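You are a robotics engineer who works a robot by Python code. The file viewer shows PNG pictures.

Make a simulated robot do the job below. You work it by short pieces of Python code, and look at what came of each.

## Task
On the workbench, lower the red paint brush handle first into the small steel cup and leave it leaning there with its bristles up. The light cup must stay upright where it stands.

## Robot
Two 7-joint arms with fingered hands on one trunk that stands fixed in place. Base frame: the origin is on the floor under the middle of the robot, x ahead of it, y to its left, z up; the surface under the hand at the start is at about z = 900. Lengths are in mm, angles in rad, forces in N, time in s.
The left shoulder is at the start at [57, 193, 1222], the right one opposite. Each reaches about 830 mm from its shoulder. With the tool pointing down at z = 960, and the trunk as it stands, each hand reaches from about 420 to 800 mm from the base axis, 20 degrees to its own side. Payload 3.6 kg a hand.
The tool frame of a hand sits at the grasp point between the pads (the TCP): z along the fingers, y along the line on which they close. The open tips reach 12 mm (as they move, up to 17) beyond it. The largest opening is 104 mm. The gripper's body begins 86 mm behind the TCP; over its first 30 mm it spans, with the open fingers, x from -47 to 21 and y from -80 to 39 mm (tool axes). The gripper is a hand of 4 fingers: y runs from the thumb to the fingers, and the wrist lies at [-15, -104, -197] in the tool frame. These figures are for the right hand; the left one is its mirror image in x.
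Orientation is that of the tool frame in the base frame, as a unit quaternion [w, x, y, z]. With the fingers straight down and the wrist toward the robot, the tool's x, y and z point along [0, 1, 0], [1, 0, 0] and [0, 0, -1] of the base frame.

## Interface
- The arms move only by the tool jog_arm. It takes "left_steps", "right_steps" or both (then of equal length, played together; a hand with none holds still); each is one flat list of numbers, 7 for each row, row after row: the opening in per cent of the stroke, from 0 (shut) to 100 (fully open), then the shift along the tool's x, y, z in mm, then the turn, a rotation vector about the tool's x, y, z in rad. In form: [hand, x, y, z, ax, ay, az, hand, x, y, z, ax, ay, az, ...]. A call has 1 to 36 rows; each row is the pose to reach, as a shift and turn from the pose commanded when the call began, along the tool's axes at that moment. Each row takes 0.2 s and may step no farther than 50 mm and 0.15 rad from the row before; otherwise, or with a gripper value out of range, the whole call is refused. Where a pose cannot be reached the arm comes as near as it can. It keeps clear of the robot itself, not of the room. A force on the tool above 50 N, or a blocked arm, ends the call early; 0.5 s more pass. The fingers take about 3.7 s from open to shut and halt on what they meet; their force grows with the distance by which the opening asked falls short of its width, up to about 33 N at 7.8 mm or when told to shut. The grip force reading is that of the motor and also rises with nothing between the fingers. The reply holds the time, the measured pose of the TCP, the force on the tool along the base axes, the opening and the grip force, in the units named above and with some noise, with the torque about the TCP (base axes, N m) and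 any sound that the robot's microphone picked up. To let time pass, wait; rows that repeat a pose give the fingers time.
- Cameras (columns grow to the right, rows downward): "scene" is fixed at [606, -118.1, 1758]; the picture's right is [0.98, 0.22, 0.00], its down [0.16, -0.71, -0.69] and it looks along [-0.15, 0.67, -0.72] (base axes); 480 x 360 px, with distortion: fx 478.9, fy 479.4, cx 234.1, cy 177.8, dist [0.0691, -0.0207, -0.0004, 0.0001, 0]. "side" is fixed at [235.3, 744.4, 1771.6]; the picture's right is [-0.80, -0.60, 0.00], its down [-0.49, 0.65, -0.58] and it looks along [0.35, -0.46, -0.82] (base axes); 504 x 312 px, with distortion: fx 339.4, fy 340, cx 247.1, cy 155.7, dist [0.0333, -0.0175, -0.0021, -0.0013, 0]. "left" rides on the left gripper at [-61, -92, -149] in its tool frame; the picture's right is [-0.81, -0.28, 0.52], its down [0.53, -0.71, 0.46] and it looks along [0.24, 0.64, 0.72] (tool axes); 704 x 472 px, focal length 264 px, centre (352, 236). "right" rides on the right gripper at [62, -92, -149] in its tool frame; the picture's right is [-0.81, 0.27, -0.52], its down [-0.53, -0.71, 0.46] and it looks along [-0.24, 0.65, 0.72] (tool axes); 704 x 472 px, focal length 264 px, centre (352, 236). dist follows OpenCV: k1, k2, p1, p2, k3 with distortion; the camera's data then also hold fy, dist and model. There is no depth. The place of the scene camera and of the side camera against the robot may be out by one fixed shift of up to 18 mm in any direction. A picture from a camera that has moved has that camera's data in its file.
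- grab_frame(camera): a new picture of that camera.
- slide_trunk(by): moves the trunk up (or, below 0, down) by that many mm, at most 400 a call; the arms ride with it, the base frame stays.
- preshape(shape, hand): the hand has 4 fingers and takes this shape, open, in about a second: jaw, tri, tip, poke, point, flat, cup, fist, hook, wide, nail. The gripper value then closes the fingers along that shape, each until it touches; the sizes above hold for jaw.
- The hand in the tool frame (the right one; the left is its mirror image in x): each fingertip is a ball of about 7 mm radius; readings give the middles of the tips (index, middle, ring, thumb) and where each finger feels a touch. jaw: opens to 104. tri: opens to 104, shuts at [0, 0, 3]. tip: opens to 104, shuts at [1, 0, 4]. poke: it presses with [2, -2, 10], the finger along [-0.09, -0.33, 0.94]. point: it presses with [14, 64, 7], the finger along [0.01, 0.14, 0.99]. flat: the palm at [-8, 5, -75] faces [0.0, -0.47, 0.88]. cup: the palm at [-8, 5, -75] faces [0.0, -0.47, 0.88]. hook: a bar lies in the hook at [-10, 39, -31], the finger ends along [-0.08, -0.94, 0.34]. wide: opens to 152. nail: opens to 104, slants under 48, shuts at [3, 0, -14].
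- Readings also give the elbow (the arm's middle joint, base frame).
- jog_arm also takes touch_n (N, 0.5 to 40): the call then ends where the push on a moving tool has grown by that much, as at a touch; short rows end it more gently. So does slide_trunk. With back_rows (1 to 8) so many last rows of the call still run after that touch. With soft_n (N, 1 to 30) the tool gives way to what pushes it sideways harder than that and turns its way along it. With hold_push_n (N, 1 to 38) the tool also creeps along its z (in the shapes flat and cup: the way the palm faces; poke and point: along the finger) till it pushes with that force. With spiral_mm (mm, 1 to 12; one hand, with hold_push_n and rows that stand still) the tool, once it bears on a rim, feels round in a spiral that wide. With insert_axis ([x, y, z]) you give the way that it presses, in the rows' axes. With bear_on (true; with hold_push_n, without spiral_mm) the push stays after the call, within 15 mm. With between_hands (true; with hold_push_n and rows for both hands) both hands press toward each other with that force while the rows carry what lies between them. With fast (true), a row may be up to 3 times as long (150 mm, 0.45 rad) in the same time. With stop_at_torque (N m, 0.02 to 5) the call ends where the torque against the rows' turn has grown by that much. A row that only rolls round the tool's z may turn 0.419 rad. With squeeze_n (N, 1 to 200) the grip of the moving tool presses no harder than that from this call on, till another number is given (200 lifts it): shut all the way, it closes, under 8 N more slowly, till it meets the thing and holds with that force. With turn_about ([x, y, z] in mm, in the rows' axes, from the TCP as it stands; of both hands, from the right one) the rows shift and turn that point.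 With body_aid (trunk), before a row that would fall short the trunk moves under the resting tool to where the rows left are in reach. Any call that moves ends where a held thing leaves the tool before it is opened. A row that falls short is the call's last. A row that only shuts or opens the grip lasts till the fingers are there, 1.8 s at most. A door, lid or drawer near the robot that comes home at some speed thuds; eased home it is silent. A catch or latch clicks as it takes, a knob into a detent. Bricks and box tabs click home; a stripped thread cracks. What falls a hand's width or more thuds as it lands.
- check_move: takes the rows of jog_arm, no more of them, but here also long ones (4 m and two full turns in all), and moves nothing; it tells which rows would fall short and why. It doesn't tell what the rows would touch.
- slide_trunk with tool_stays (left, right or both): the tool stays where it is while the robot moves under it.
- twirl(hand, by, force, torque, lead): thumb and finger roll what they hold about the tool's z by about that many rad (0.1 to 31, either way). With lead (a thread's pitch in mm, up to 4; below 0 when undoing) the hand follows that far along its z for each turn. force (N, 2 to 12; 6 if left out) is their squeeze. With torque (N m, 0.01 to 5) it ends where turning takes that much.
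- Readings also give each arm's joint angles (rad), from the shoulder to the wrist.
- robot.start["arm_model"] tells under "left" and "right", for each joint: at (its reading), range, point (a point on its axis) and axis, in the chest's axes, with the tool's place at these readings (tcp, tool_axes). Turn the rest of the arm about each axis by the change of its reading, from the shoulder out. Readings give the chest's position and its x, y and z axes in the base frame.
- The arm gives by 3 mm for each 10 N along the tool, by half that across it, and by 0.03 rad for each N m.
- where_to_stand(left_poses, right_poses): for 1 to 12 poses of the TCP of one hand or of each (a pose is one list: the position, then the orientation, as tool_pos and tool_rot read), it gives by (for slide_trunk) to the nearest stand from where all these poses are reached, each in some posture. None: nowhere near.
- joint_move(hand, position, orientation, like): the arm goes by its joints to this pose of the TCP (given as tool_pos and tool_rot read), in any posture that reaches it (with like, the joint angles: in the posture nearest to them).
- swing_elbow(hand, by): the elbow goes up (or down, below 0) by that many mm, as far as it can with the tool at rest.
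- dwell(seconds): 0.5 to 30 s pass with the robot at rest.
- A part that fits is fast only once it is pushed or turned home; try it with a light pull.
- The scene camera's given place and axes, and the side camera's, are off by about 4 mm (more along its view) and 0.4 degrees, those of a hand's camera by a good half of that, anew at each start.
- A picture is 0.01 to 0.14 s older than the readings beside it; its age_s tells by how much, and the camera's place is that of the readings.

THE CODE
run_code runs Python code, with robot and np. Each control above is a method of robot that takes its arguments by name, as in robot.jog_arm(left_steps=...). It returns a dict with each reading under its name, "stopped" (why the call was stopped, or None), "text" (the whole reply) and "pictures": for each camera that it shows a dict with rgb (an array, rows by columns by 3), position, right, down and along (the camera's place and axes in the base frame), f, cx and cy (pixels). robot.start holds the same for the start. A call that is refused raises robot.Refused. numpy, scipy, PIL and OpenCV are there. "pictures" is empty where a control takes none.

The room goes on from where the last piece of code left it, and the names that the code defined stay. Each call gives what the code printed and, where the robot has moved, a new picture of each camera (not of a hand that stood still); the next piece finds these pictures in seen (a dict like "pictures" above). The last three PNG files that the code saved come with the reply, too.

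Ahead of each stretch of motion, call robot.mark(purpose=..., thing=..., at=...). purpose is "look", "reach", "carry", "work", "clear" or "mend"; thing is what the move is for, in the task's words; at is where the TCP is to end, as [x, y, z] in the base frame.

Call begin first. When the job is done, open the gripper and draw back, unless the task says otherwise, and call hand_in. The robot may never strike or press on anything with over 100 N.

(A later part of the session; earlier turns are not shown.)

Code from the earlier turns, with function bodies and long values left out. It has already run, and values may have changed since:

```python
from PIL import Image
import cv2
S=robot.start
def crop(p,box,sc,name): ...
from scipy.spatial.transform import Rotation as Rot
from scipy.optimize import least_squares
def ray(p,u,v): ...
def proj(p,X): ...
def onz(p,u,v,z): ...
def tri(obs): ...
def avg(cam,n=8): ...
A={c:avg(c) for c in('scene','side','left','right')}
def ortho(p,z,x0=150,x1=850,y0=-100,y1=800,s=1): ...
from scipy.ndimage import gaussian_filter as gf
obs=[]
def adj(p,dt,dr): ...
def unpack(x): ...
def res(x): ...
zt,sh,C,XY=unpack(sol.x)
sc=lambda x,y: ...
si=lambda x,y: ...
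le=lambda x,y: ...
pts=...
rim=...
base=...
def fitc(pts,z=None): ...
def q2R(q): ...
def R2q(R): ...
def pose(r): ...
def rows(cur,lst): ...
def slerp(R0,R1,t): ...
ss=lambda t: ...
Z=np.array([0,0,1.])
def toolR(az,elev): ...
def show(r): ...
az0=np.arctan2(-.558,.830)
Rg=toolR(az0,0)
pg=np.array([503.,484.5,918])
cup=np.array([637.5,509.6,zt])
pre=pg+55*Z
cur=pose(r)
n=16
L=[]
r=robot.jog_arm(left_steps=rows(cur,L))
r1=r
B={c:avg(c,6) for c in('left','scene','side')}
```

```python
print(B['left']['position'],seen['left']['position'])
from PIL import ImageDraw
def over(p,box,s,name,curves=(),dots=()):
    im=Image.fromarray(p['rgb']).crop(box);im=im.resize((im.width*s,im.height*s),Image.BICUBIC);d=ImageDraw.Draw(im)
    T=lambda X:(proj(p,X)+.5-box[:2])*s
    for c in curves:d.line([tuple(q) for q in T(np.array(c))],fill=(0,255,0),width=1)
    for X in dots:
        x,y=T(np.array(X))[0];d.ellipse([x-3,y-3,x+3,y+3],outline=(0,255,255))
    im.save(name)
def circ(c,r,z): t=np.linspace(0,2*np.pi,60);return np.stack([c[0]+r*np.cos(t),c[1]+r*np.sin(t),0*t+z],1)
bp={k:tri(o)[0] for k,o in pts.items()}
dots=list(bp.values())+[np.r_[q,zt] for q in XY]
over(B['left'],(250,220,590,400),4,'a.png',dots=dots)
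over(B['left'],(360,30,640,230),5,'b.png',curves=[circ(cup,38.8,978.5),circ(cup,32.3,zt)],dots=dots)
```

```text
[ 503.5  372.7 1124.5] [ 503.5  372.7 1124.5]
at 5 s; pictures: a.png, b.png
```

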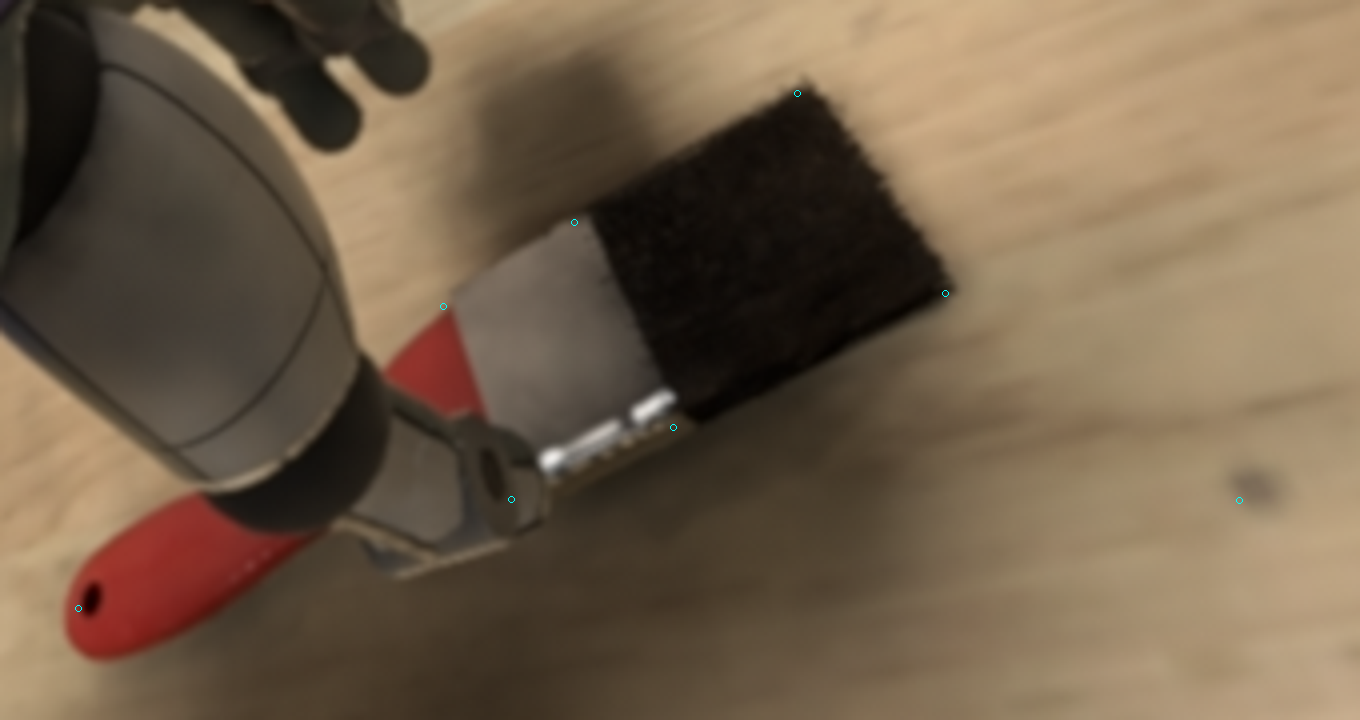

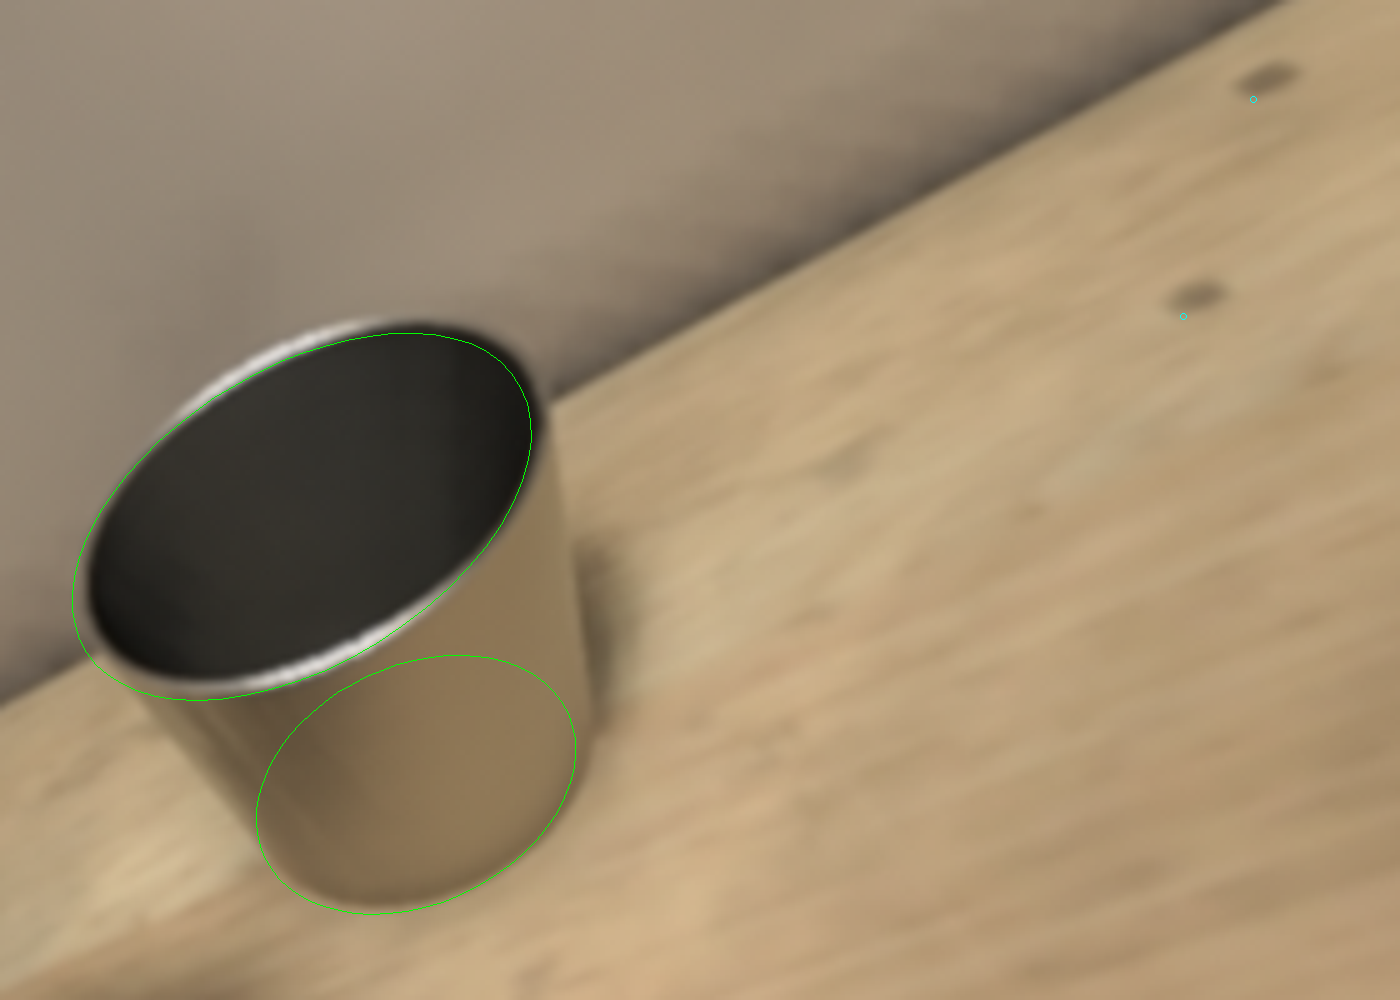

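```python
def blob(p,u,v,w=6):
    g=p['rgb'].astype(float).mean(2);g=gf(g,8)-gf(g,1.5);x,y=int(round(u)),int(round(v))
    W=g[y-w:y+w+1,x-w:x+w+1];W=np.clip(W-.5*W.max(),0,None);yy,xx=np.mgrid[y-w:y+w+1,x-w:x+w+1]
    return np.array([(W*xx).sum(),(W*yy).sum()])/W.sum()
V=dict(A);V['left2']=B['left'];mount={'scene':0,'side':1,'left':2,'right':3,'left2':2}
obs2=list(obs)+[(1,'left2',blob(B['left'],563,341.5,8)),(3,'left2',blob(B['left'],599,88.5)),(4,'left2',blob(B['left'],613,45))]
l2=lambda x,y:np.array([250+x/4-.5,220+y/4-.5]);l2b=lambda x,y:np.array([360+x/5-.5,30+y/5-.5])
nm=lambda p:[c for c in C if C[c] is p][0]
free={k:[(nm(p),np.array([u,v])) for p,u,v in pts[k]] for k in('hole','br_far','br_near','fer_far')}
free['hole'].append(('left2',l2(91,599)));free['br_far'].append(('left2',l2(806,82)));free['br_near'].append(('left2',l2(954,288)));free['fer_far'].append(('left2',l2(451,303)))
rimo=[(nm(p),np.array([u,v])) for p,u,v in rim]+[('left2',l2b(*q)) for q in[(84,590),(110,500),(190,408),(280,350),(400,319),(500,338),(543,420),(520,500),(440,595),(330,660),(210,688),(115,660)]]
baso=[(nm(p),np.array([u,v])) for p,u,v in base]+[('left2',l2b(*q)) for q in[(300,885),(380,910),(470,892),(550,835),(590,760)]]
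def adj2(p,v,sh=0):
    M=np.stack([p['right'],p['down'],p['along']],1);return adj(p,M@v[:3]+sh,M@v[3:])
def unpack2(x):
    m=x[4:28].reshape(4,6);D={}
    for c in V:
        v=m[mount[c]]+(x[52:58] if c=='left2' else 0)
        D[c]=adj2(V[c],v,x[1:4] if mount[c]<2 else 0)
    return x[0],D,x[28:52].reshape(-1,2),x[58:70].reshape(-1,3),x[70:75]
def res2(x):
    z,D,XY,F,cu=unpack2(x);r=[]
    for k,c,uv in obs2:r+=list((proj(D[c],np.r_[XY[k-1],z])[0]-uv)/0.35)
    for (k,o),X in zip(free.items(),F):
        for c,uv in o:r+=list((proj(D[c],X)[0]-uv)/(.4 if k=='hole' else 1.))
    for c,uv in rimo:r.append((np.hypot(*(onz(D[c],*uv,cu[3])[:2]-cu[:2]))-cu[2])/1.5)
    for c,uv in baso:r.append((np.hypot(*(onz(D[c],*uv,z)[:2]-cu[:2]))-cu[4])/1.5)
    r+=list(x[1:4]/8)
    for i,v in enumerate(x[4:28].reshape(4,6)):
        s=1 if i<2 else .6;r+=list(v[:3]/(np.array([2,2,4])*s))+list(v[3:]/(.0045*s))
    r+=list(x[52:55]/.5)+list(x[55:58]/.002)
    return np.array(r)
x0=np.r_[zt,sh,np.zeros(24),XY.ravel(),np.zeros(6),np.ravel([bp[k] for k in free]),637.5,509.5,38.8,978.5,32.3]
s2=least_squares(res2,x0,x_scale='jac');z2,D,XY2,F,cu=unpack2(s2.x);sd=np.sqrt(np.diag(np.linalg.inv(s2.jac.T@s2.jac)))
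print(z2,sd[0],s2.x[1:4],s2.cost,len(s2.fun));print(s2.x[4:28].reshape(4,6)*[1,1,1,57,57,57],s2.x[52:58]*[1,1,1,57,57,57]);print(F,cu,sd[70:])
p,R=pose(r1);tips=[p+R@np.array(t) for t in r1['left_fingertips']]
over(D['left2'],(250,200,590,400),4,'a.png',dots=list(F)+tips)
q=dict(D['scene']);q['rgb']=B['scene']['rgb'];over(q,(200,170,340,280),8,'b.png',dots=tips)
Image.fromarray(ortho(D['left2'],z2+9,360,620,400,600,1/4)).save('c.png')
```

```text
902.5530081970077 1.7153764781469127 [ 10.61   0.9  -10.52] 31.773392372453213 204
[[-0.12  0.07 -5.81  0.13 -0.02  0.19]
 [-1.11  1.41  4.16 -0.32  0.15  0.  ]
 [-0.57 -0.34  1.37 -0.06 -0.05  0.04]
 [-0.21 -0.42  0.28  0.06 -0.02  0.06]] [-0.14  0.2   0.13 -0.04 -0.05  0.07]
[[392.51 562.42 918.76]
 [578.36 466.97 916.83]
 [551.12 425.22 912.43]
 [499.8  516.08 917.64]] [639.51 510.42  38.95 977.89  32.54] [1.15 0.95 0.27 1.62 0.51]
at 5 s; pictures: a.png, b.png, c.png
```

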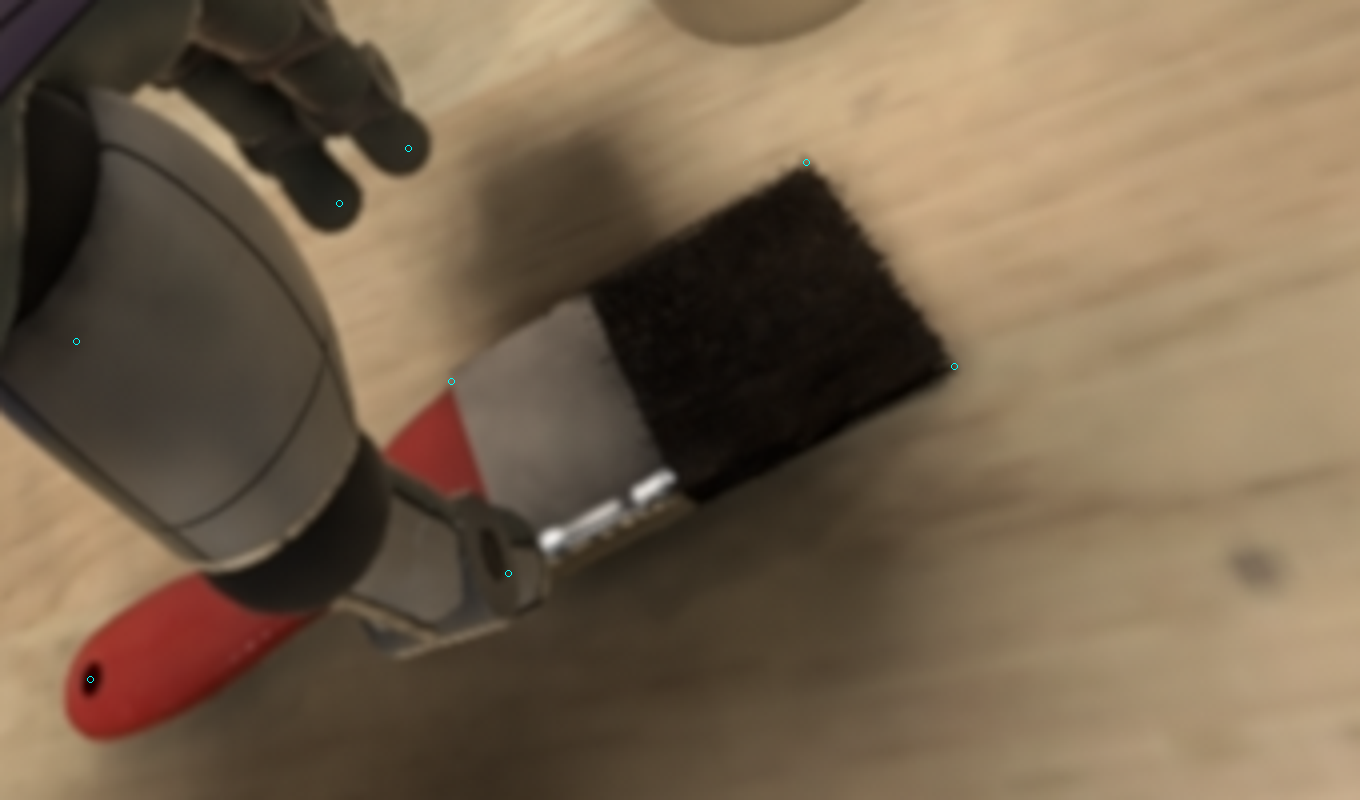

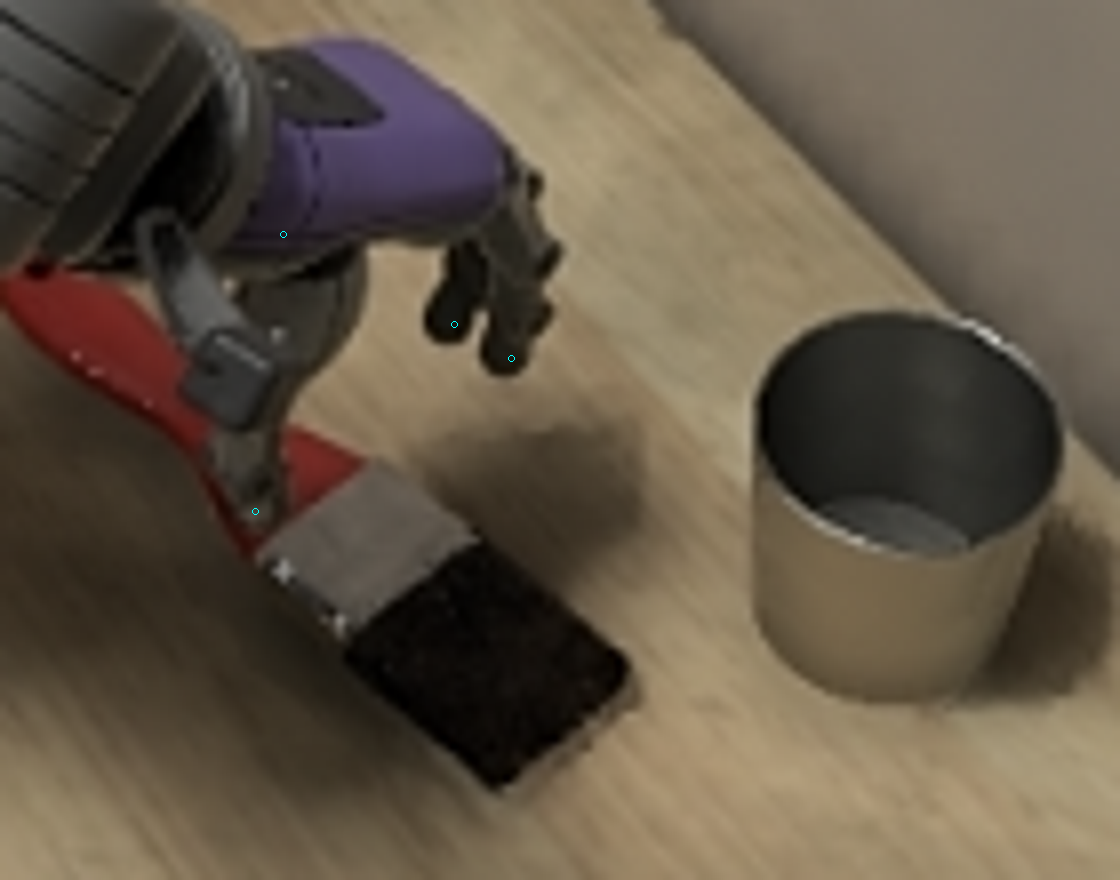

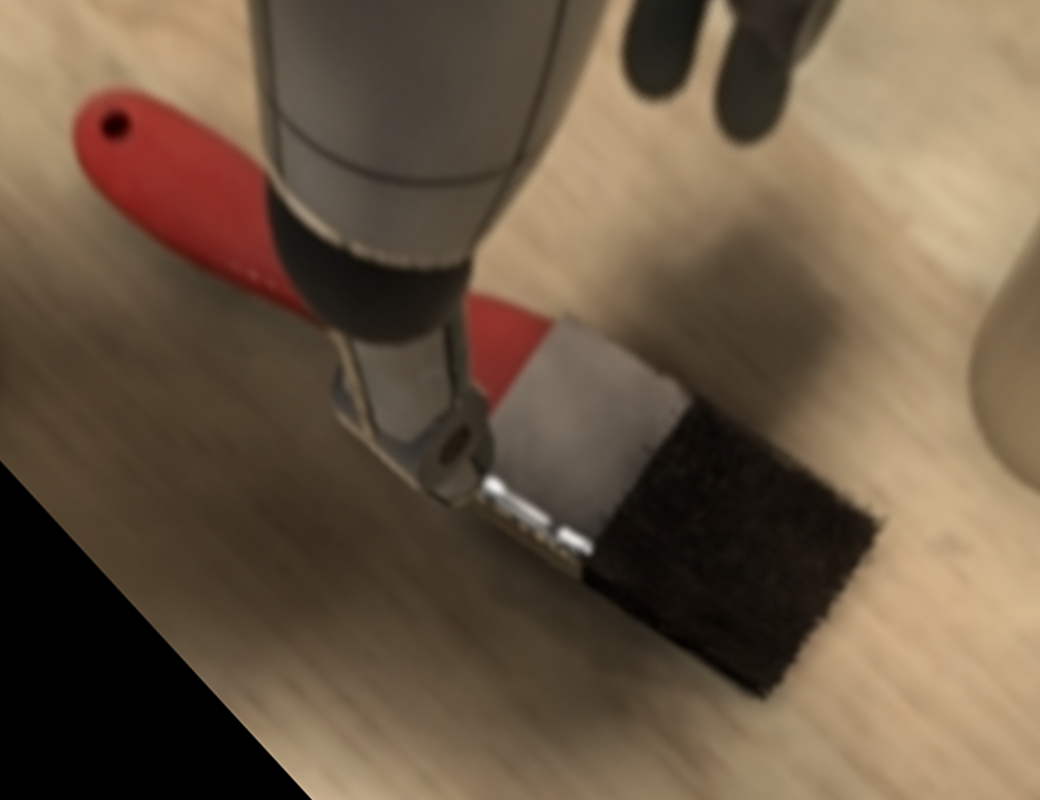

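```python
pg=np.array([503.0,487.3,914]);robot.mark(purpose='reach',thing='red paint brush',at=pg.tolist())
cur=(pose(r1)[0],Rg)
zs=[970,965,960,955,950,945,940,935,930,926,922.5,920,918,916.5,915.3,914.2,913.1,912,911,910,909]
L=[(68,np.r_[cur[0][:2]+(pg[:2]-cur[0][:2])*min(1,(i+1)/6),z],Rg) for i,z in enumerate(zs)]
L=[(70,p,R) for g,p,R in L]
r=robot.jog_arm(left_steps=rows(cur,L),touch_n=2.5);show(r)
```

```text
time: 7.3
left_tool_pos: [503.9, 485.3, 926.0]
left_tool_rot: [-0.001, 0.291, 0.957, 0.0]
left_contact_force: [0.3, 1.2, 0.1]
left_moment: [-0.04, 0.05, 0.01]
left_opening: 73.9
left_grip_force: 0.2
left_shape: tri
left_fingertips: [[-9.1, 42.9, 4.2], [9.3, 42.8, 4.0], [24.7, -6.6, -55.8], [0.0, -44.6, 3.2]]
left_touch: [-, -, -, [-2.4, -50.4, 10.9]]
left_joint angles: [-0.86, 1.895, 0.873, 1.686, 0.913, -1.127, 1.682]
left_elbow: [175.8, 482.9, 1239.0]
left joints allow a turn about the tool's z of: [0.873, -1.745]
trunk travel left (down, up): [-451.0, 85.0]
chest position: [39.2, 0.3, 1229.1]
chest axes: [[0.919, 0.0, -0.3944], [0.0, 1.0, 0.0001], [0.3944, -0.0001, 0.919]]
stopped in row 11 (left hand): the force on the tool changed by as much as was asked; the commanded pose now lies on the row's line, as far along as the tool got
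stopped stopped in row 11 (left hand): the force on the tool changed by as much as was asked; the commanded pose now lies on the row's line, as far along as the tool got
at 7 s; pictures: scene, left, side
```

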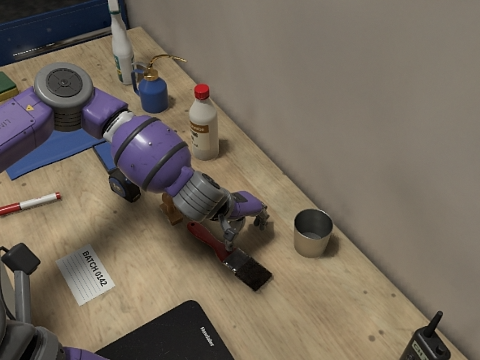

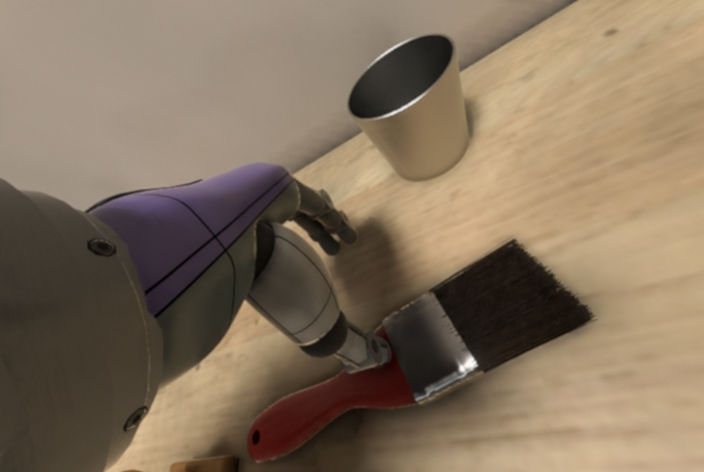

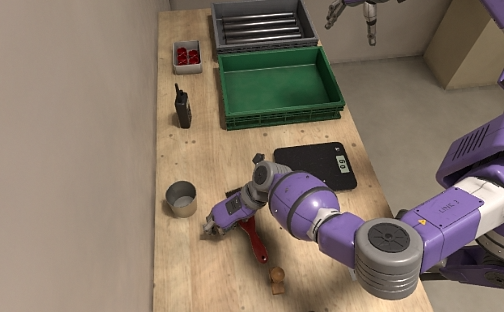

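```python
r2=r
mm=s2.x[4:28].reshape(4,6)
def cal(p,c): return adj2(p,mm[mount[c]],s2.x[1:4] if mount[c]<2 else 0)
def look(n=5): return {c:cal(avg(c,n),c) for c in('left','scene','side')}
E=look()
print(r['text'])
Image.fromarray(np.vstack([ortho(E[c],z2+9,280,700,360,600,1/2.5) for c in('scene','side','left')])).save('a.png')
over(E['left'],(230,220,620,472),3,'b.png')
over(E['left'],(320,10,520,200),4,'c.png',curves=[circ(cu,cu[2],cu[3]),circ(cu,cu[4],z2)])
```

```text
time: 7.3
left_tool_pos: [503.9, 485.3, 926.0]
left_tool_rot: [-0.001, 0.291, 0.957, 0.0]
left_contact_force: [0.3, 1.2, 0.1]
left_moment: [-0.04, 0.05, 0.01]
left_opening: 73.9
left_grip_force: 0.2
left_shape: tri
left_fingertips: [[-9.1, 42.9, 4.2], [9.3, 42.8, 4.0], [24.7, -6.6, -55.8], [0.0, -44.6, 3.2]]
left_touch: [-, -, -, [-2.4, -50.4, 10.9]]
left_joint angles: [-0.86, 1.895, 0.873, 1.686, 0.913, -1.127, 1.682]
left_elbow: [175.8, 482.9, 1239.0]
right_tool_pos: [484.8, 8.4, 1239.6]
right_tool_rot: [-0.001, 0.707, 0.707, 0.0]
right_contact_force: [0.0, 0.0, -0.1]
right_moment: [-0.03, -0.02, -0.03]
right_opening: 103.7
right_grip_force: 0.1
right_shape: jaw
right_fingertips: [[5.5, 58.4, 2.5], [-10.8, 58.9, 4.3], [-27.4, 58.8, 0.3], [0.8, -58.6, 2.2]]
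right_joint angles: [2.405, 0.368, -1.37, 1.745, -1.752, 1.723, -1.799]
right_elbow: [330.0, -279.5, 1350.7]
left joints allow a turn about the tool's z of: [0.873, -1.745]
trunk travel left (down, up): [-451.0, 85.0]
chest position: [39.2, 0.3, 1229.1]
chest axes: [[0.919, 0.0, -0.3944], [0.0, 1.0, 0.0001], [0.3944, -0.0001, 0.919]]
stopped in row 11 (left hand): the force on the tool changed by as much as was asked; the commanded pose now lies on the row's line, as far along as the tool got
at 7 s; pictures: a.png, b.png, c.png
```

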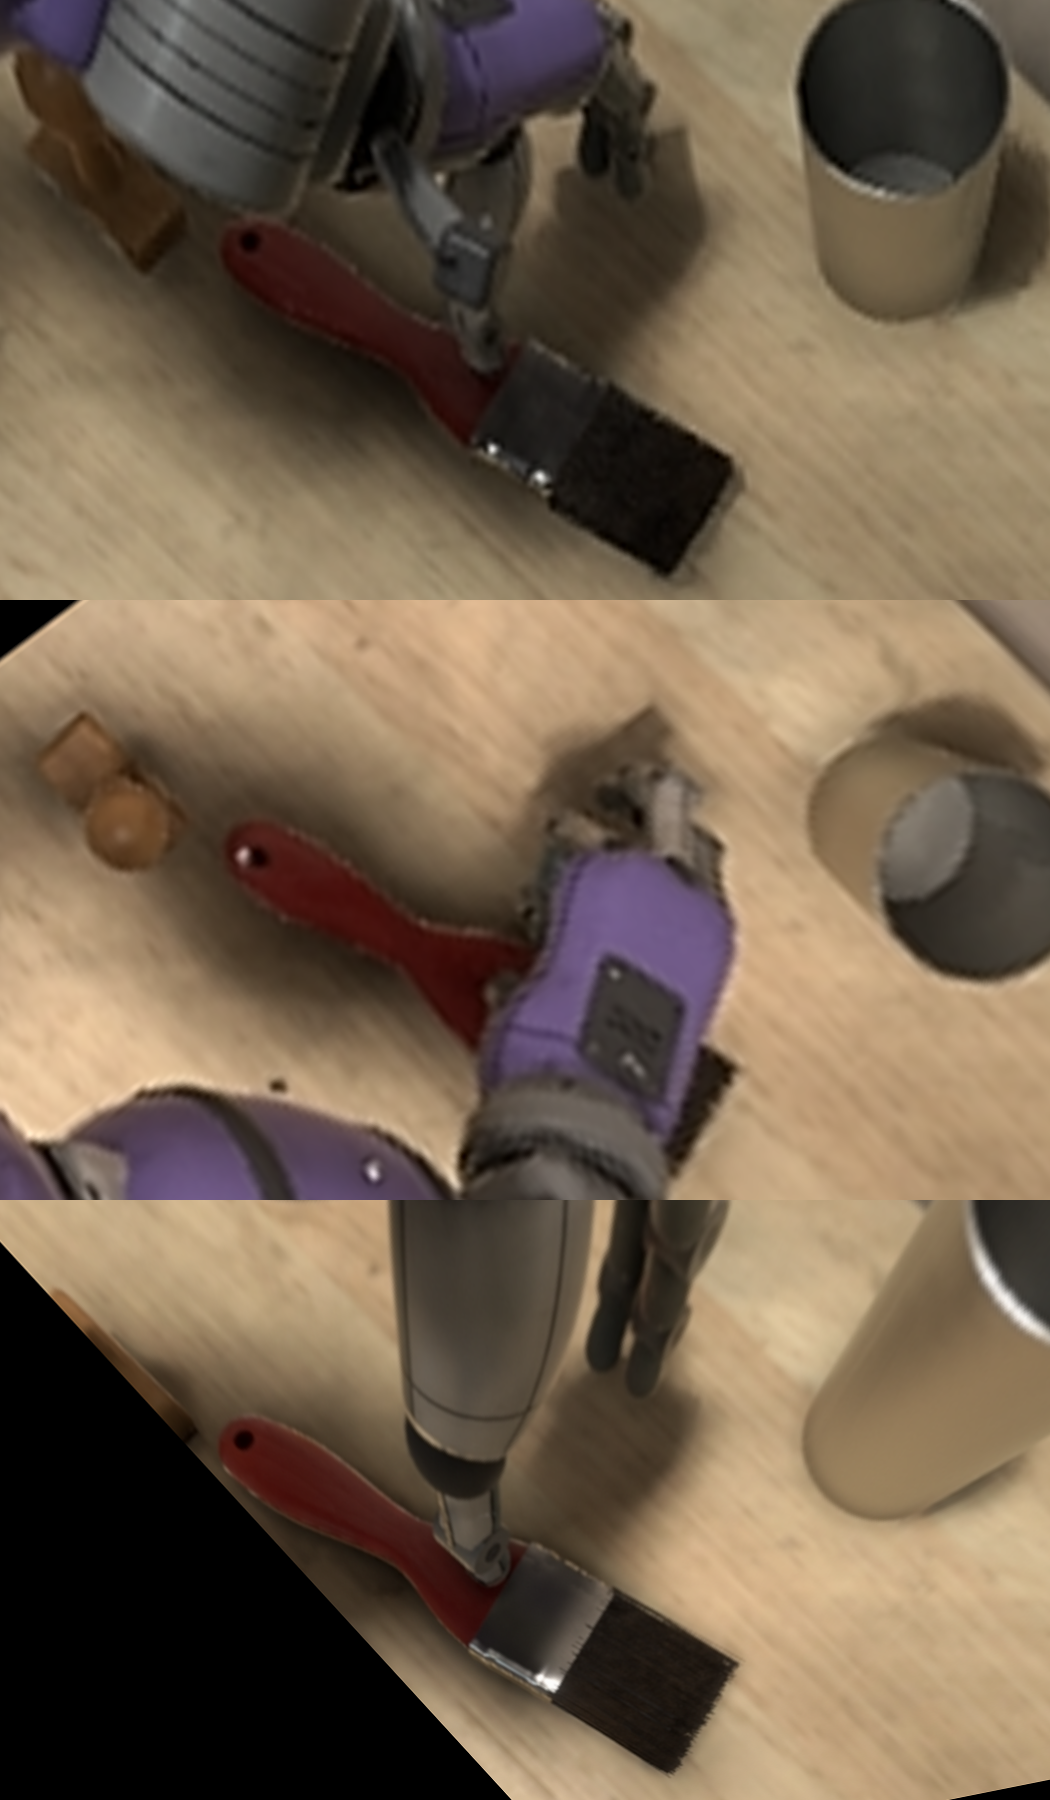

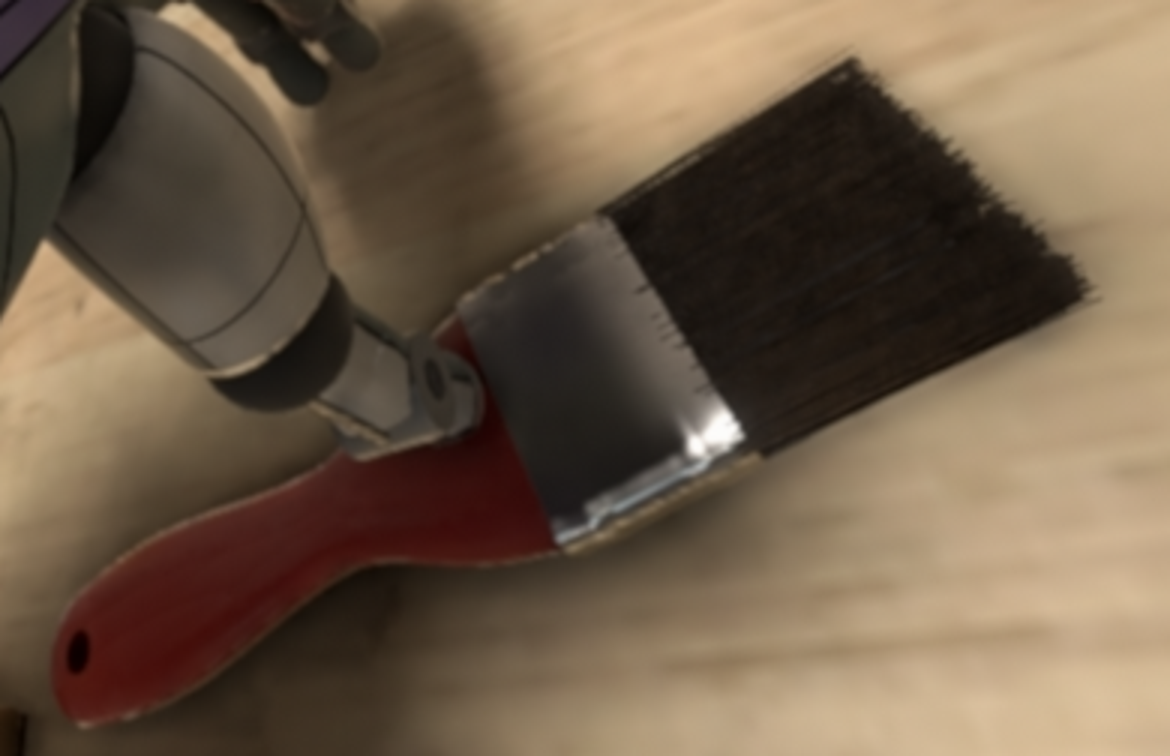

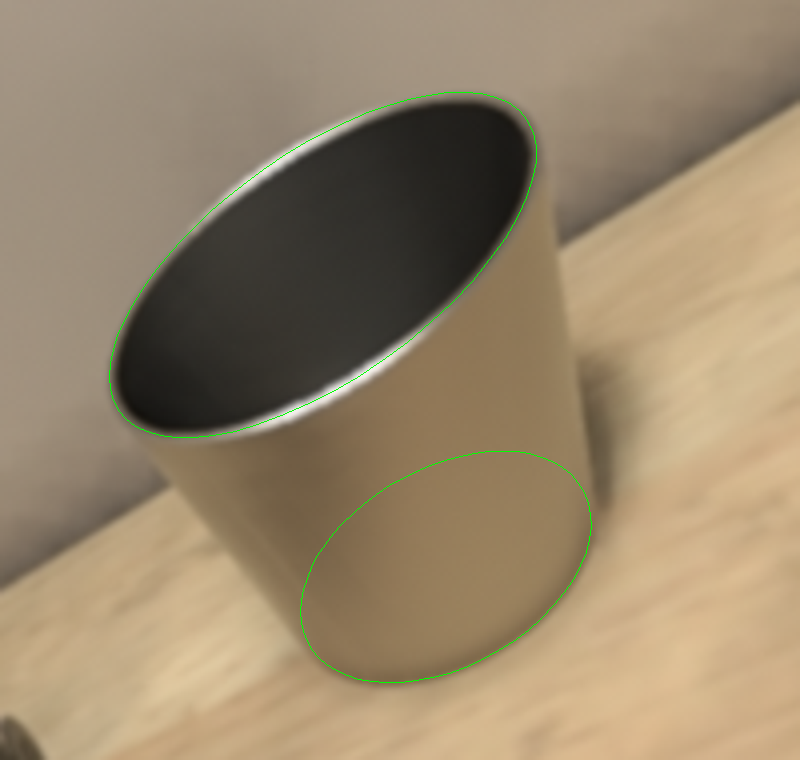

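```python
def fromo(c,x,y): return (E[c],*proj(E[c],np.array([280+x/2.5,600-y/2.5,z2+9]))[0])
hole=tri([fromo('scene',249,241),fromo('side',259,258),fromo('left',244,240)]);print(hole)
dv=np.array([561.8,392.8])-hole[0][:2];az0=np.arctan2(dv[1],dv[0]);print(np.degrees(az0))
Rg=toolR(az0,0);pg=np.array([496.6,431.8,914.])
robot.mark(purpose='mend',thing='red paint brush',at=[496.6,431.8,944])
cur=pose(r2);p0=cur[0];L=[]
for f,z in[(0,931),(.02,939),(.2,945),(.5,948),(.8,948),(.96,946),(1,944)]:
    L.append((70+5*f,np.r_[p0[:2]+f*(pg[:2]-p0[:2]),z],slerp(cur[1],Rg,f)))
r=robot.jog_arm(left_steps=rows(cur,L));show(r);r3=r
E=look(3)
o=ortho(E['left'],z2+9,340,600,360,540,1/4).copy();p,R=pose(r)
for t in r['left_fingertips']:
    X=p+R@np.array(t);cv2.circle(o,(int((X[0]-340)*4),int((540-X[1])*4)),28,(0,255,0),1)
Image.fromarray(o).save('a.png')
```

```text
(array([382.2 , 498.78, 918.17]), [[0.3, 0.0], [0.1, 0.1], [-0.4, 0.7]])
-30.543708355811173
time: 9.1
left_tool_pos: [494.6, 431.4, 945.9]
left_tool_rot: [-0.002, 0.264, 0.964, 0.001]
left_contact_force: [-0.3, 0.0, 0.6]
left_moment: [0.02, 0.0, 0.01]
left_opening: 78.7
left_grip_force: 0.2
left_shape: tri
left_fingertips: [[-9.1, 45.8, 3.8], [7.2, 45.0, 4.5], [24.7, -6.6, -55.8], [0.3, -45.6, 3.1]]
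left_joint angles: [-0.813, 1.948, 0.878, 1.838, 0.93, -1.304, 1.85]
left_elbow: [190.4, 473.5, 1247.0]
left joints allow a turn about the tool's z of: [3.142, -2.094]
trunk travel left (down, up): [-451.0, 85.0]
chest position: [39.3, 0.4, 1229.2]
chest axes: [[0.919, 0.0, -0.3944], [0.0, 1.0, 0.0], [0.3944, 0.0, 0.919]]
stopped None
at 9 s; pictures: scene, left, side, a.png
```

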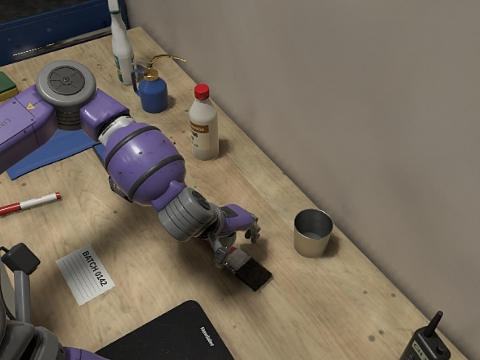

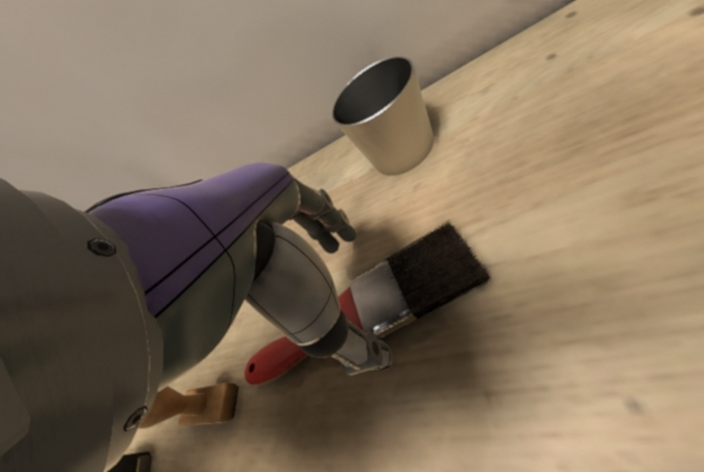

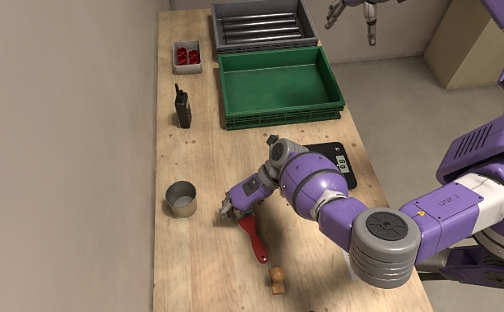

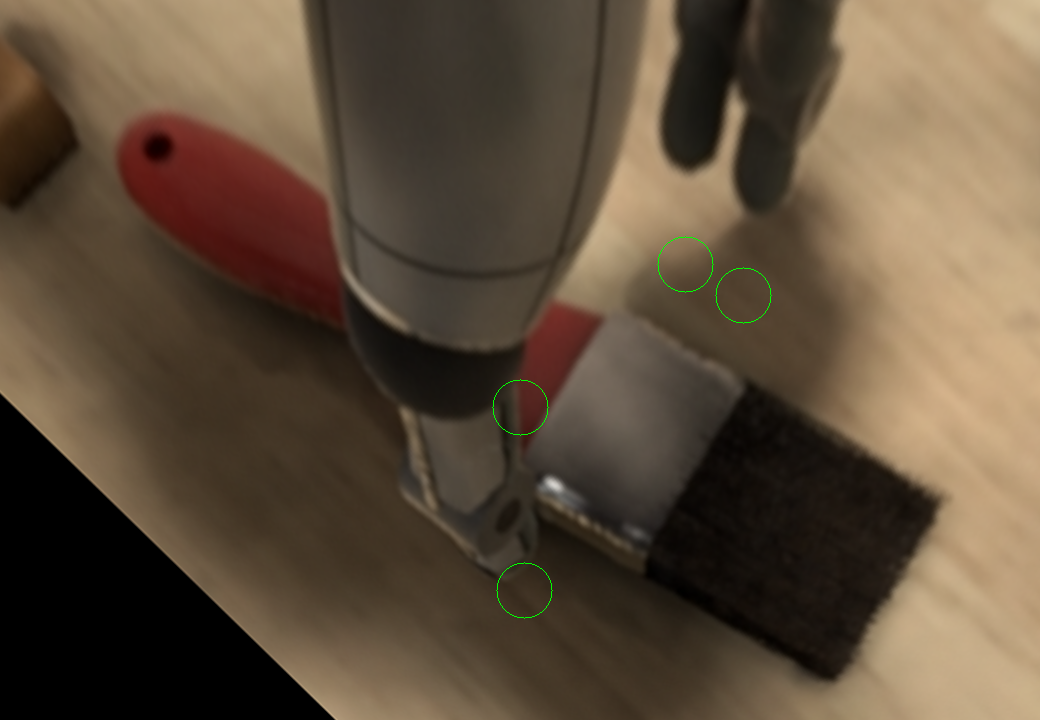

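```python
pg=np.array([497.3,430.9,914.]);robot.mark(purpose='reach',thing='red paint brush',at=pg.tolist())
cur=(pose(r3)[0],Rg)
zs=[941,936,931,926.5,922.5,919.5,917.5,916,914.8,913.7,912.6,911.5,910.4,909.3,908.2]
L=[(75-9*min(1,(i+1)/3),np.r_[cur[0][:2]+(pg[:2]-cur[0][:2])*min(1,(i+1)/3),z],Rg) for i,z in enumerate(zs)]
r=robot.jog_arm(left_steps=rows(cur,L),touch_n=2.5);show(r);r4=r
```

```text
time: 12.2
left_tool_pos: [498.4, 432.6, 911.2]
left_tool_rot: [-0.002, 0.264, 0.965, 0.001]
left_contact_force: [0.3, -0.1, -0.8]
left_moment: [0.04, -0.02, 0.01]
left_opening: 69.9
left_grip_force: 0.1
left_shape: tri
left_fingertips: [[-8.8, 42.2, 3.7], [8.7, 41.4, 4.9], [24.7, -6.6, -55.8], [-0.1, -42.1, 3.5]]
left_joint angles: [-0.873, 2.007, 0.81, 1.78, 0.901, -1.21, 1.929]
left_elbow: [206.6, 466.7, 1244.8]
left joints allow a turn about the tool's z of: [1.047, -1.92]
trunk travel left (down, up): [-452.0, 85.0]
chest position: [37.6, -0.8, 1229.9]
chest axes: [[0.9205, 0.0, -0.3908], [0.0, 1.0, 0.0], [0.3908, 0.0, 0.9205]]
stopped in row 13 (left hand): the force on the tool changed by as much as was asked; the commanded pose now lies on the row's line, as far along as the tool got
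stopped stopped in row 13 (left hand): the force on the tool changed by as much as was asked; the commanded pose now lies on the row's line, as far along as the tool got
at 12 s; pictures: scene, left, side
```

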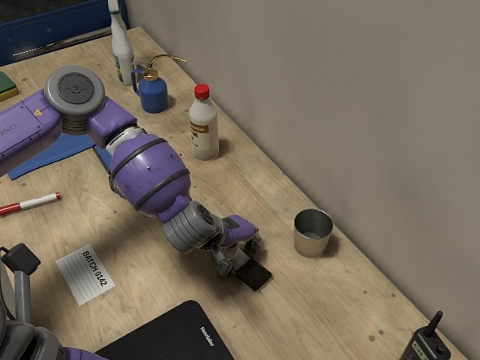

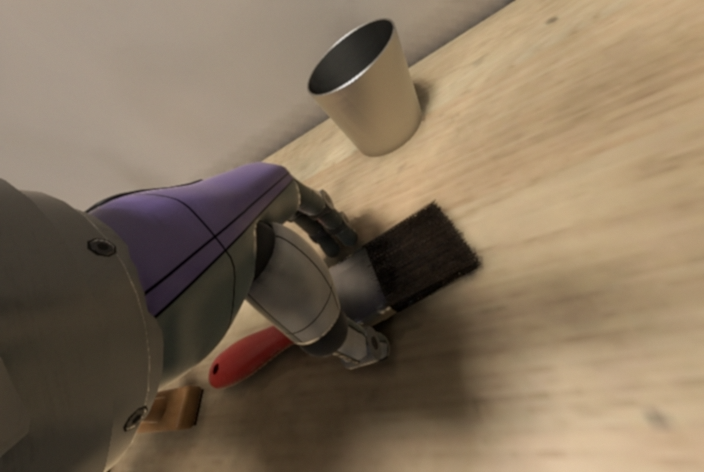

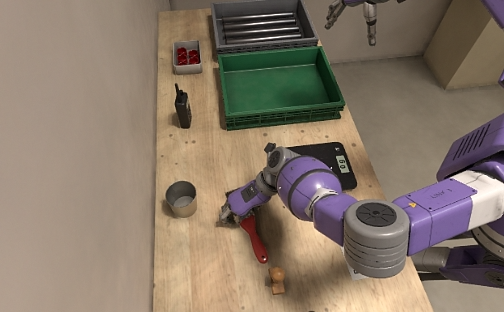

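```python
robot.mark(purpose='reach',thing='red paint brush',at=[497.6,431.3,912])
r=robot.jog_arm(left_steps=[58,0,-1.5,-.7,0,0,0, 0,0,-1.5,-.7,0,0,0],squeeze_n=12);show(r);r5=r
crop(robot.grab_frame(camera='left')['pictures']['left'],(190,170,510,410),4,'a.png')
```

```text
time: 14.1
left_tool_pos: [497.2, 431.4, 912.1]
left_tool_rot: [-0.002, 0.265, 0.964, 0.001]
left_contact_force: [0.8, -0.3, 1.1]
left_moment: [0.05, -0.04, 0.01]
left_opening: 44.8
left_grip_force: 11.5
left_shape: tri
left_fingertips: [[-8.8, 28.7, 3.9], [9.4, 29.1, 4.6], [24.9, -6.6, -58.6], [-0.7, -32.6, 3.2]]
left_touch: [[-9.5, 24.9, 5.9], [9.1, 24.5, 3.8], -, [-0.7, -27.0, 2.5]]
left_joint angles: [-0.873, 2.005, 0.81, 1.785, 0.899, -1.213, 1.932]
left_elbow: [206.6, 466.7, 1244.8]
left joints allow a turn about the tool's z of: [1.047, -1.92]
trunk travel left (down, up): [-452.0, 85.0]
chest position: [37.7, -0.7, 1229.9]
chest axes: [[0.9205, 0.0, -0.3907], [0.0, 1.0, 0.0], [0.3907, 0.0, 0.9205]]
stopped None
at 14 s; pictures: scene, left, side, a.png
```

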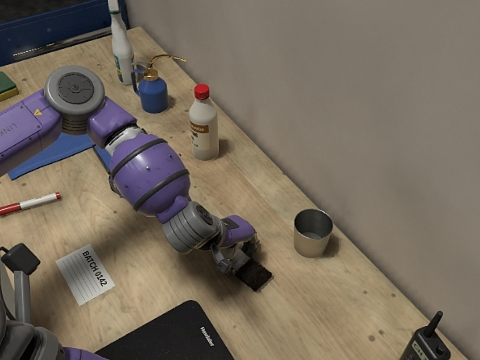

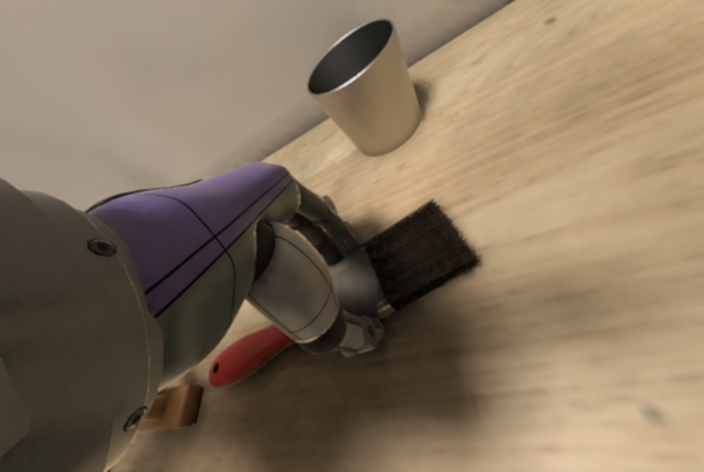

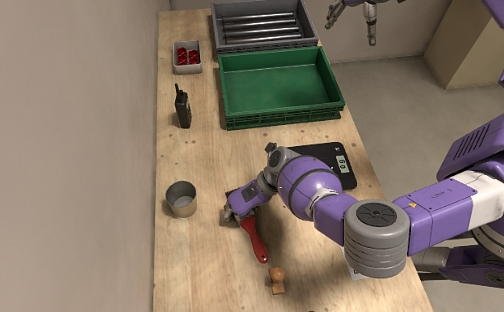

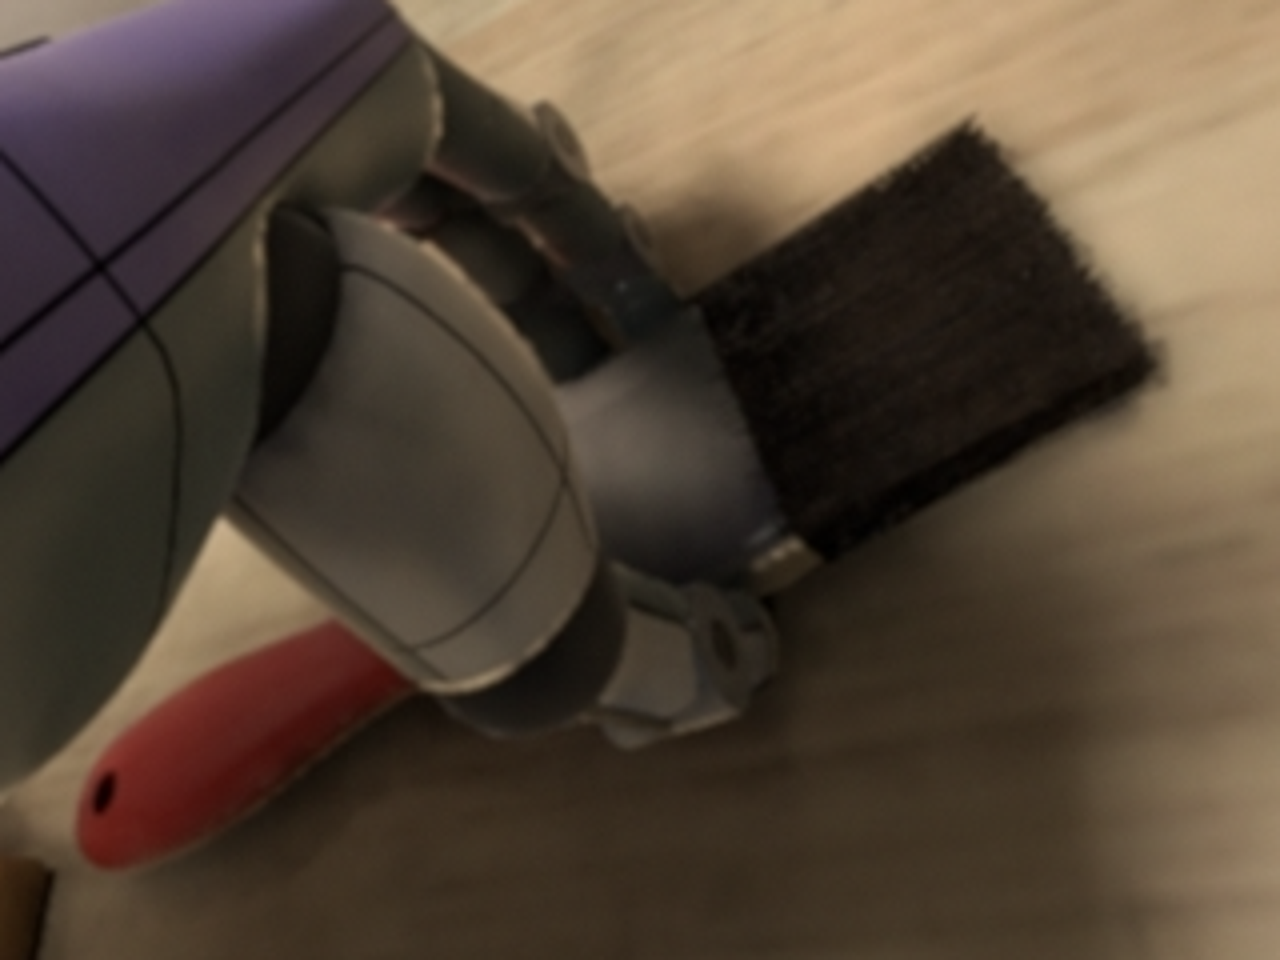

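```python
H0=avg('left',4)
tipT=np.array([145,-1,4.]);zt=900.3;cup=np.array([639.8,510.4,zt]);zr=976.5
az=np.radians(-48);u=np.array([np.cos(az),np.sin(az),0]);Rp=toolR(az,np.radians(56))
ph=np.r_[cup[:2],zr+25]+4*u-Rp@tipT;print(ph)
cur=pose(r5);p0=cur[0];n=24;L=[]
for i in range(1,n+1):
    t=ss(i/n);c1=p0+130*Z;c2=ph+np.array([-130,0,15])
    p=(1-t)**3*p0+3*t*(1-t)**2*c1+3*t*t*(1-t)*c2+t**3*ph
    R=slerp(cur[1],Rp,ss((i/n-.15)/.85));L.append((0,p,R))
    T=p+R@tipT
    assert T[2]>907 and (T[2]>zr+20 or np.hypot(*(T-cup)[:2])>70),(i,T)
    assert p[2]>zr+40 or np.hypot(*(p-cup)[:2])>120,(i,p)
pe=cup-26*u+4*Z-Rp@tipT
ck=robot.check_move(left_steps=rows(cur,L+[(0,pe,Rp)]))['text'];print(ck)
if ck.startswith('every'):
    robot.mark(purpose='carry',thing='red paint brush',at=ph.tolist())
    r=robot.jog_arm(left_steps=rows(cur,L));show(r);r6=r
```

```text
[ 695.26  450.3  1123.95]
every row is in reach
left fingertips at the last pose, as now bent (base frame): [[702.0, 487.0, 1032.0], [695.0, 494.0, 1018.0], [627.0, 516.0, 1040.0], [653.0, 450.0, 1027.0]]
time: 19.4
left_tool_pos: [695.4, 452.5, 1124.1]
left_tool_rot: [0.432, 0.358, 0.805, -0.191]
left_contact_force: [-0.3, -0.3, -1.1]
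left_moment: [-0.03, -0.02, -0.03]
left_opening: 43.8
left_grip_force: 11.8
left_shape: tri
left_fingertips: [[-8.1, 27.9, 4.2], [8.8, 27.8, 3.7], [24.6, -4.4, -67.0], [0.3, -31.4, 3.1]]
left_touch: [[-8.0, 24.0, 3.7], [9.4, 24.3, 3.7], -, [0.3, -27.7, 2.7]]
left_joint angles: [-0.955, 2.032, 1.201, 1.066, 2.155, -0.384, 0.724]
left_elbow: [219.7, 458.0, 1247.8]
left joints allow a turn about the tool's z of: [0.175, -1.047]
trunk travel left (down, up): [-452.0, 85.0]
chest position: [37.7, -0.8, 1230.2]
chest axes: [[0.9207, 0.0, -0.3904], [0.0, 1.0, 0.0], [0.3904, 0.0, 0.9207]]
stopped None
at 19 s; pictures: scene, left, side
```

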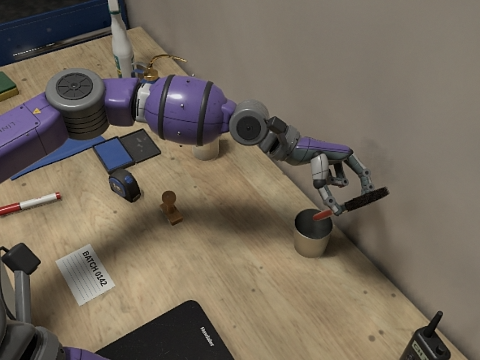

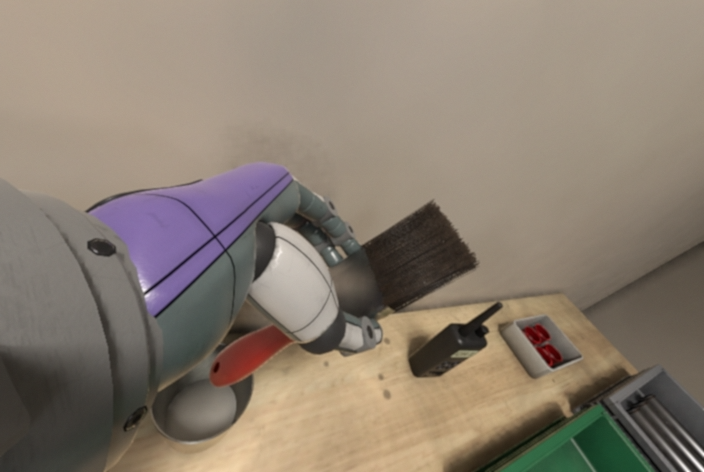

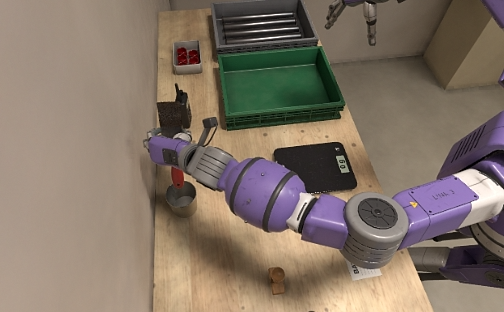

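```python
E=look(8);p,R=pose(r6)
cv=[circ(cup,38.9,zr),circ(cup,31.8,zt+1),[p+R@tipT,p+R@np.array([-75,-1,4])]]
tips=[p+R@np.array(t) for t in r6['left_fingertips']]
over(E['left'],(130,300,330,460),6,'a.png',curves=cv,dots=[p+R@tipT])
over(E['scene'],(280,165,400,265),10,'b.png',curves=cv,dots=[p+R@tipT]+tips)
over(E['side'],(135,90,225,225),8,'c.png',curves=cv,dots=[p+R@tipT]+tips)
```

```text
at 19 s; pictures: a.png, b.png, c.png
```

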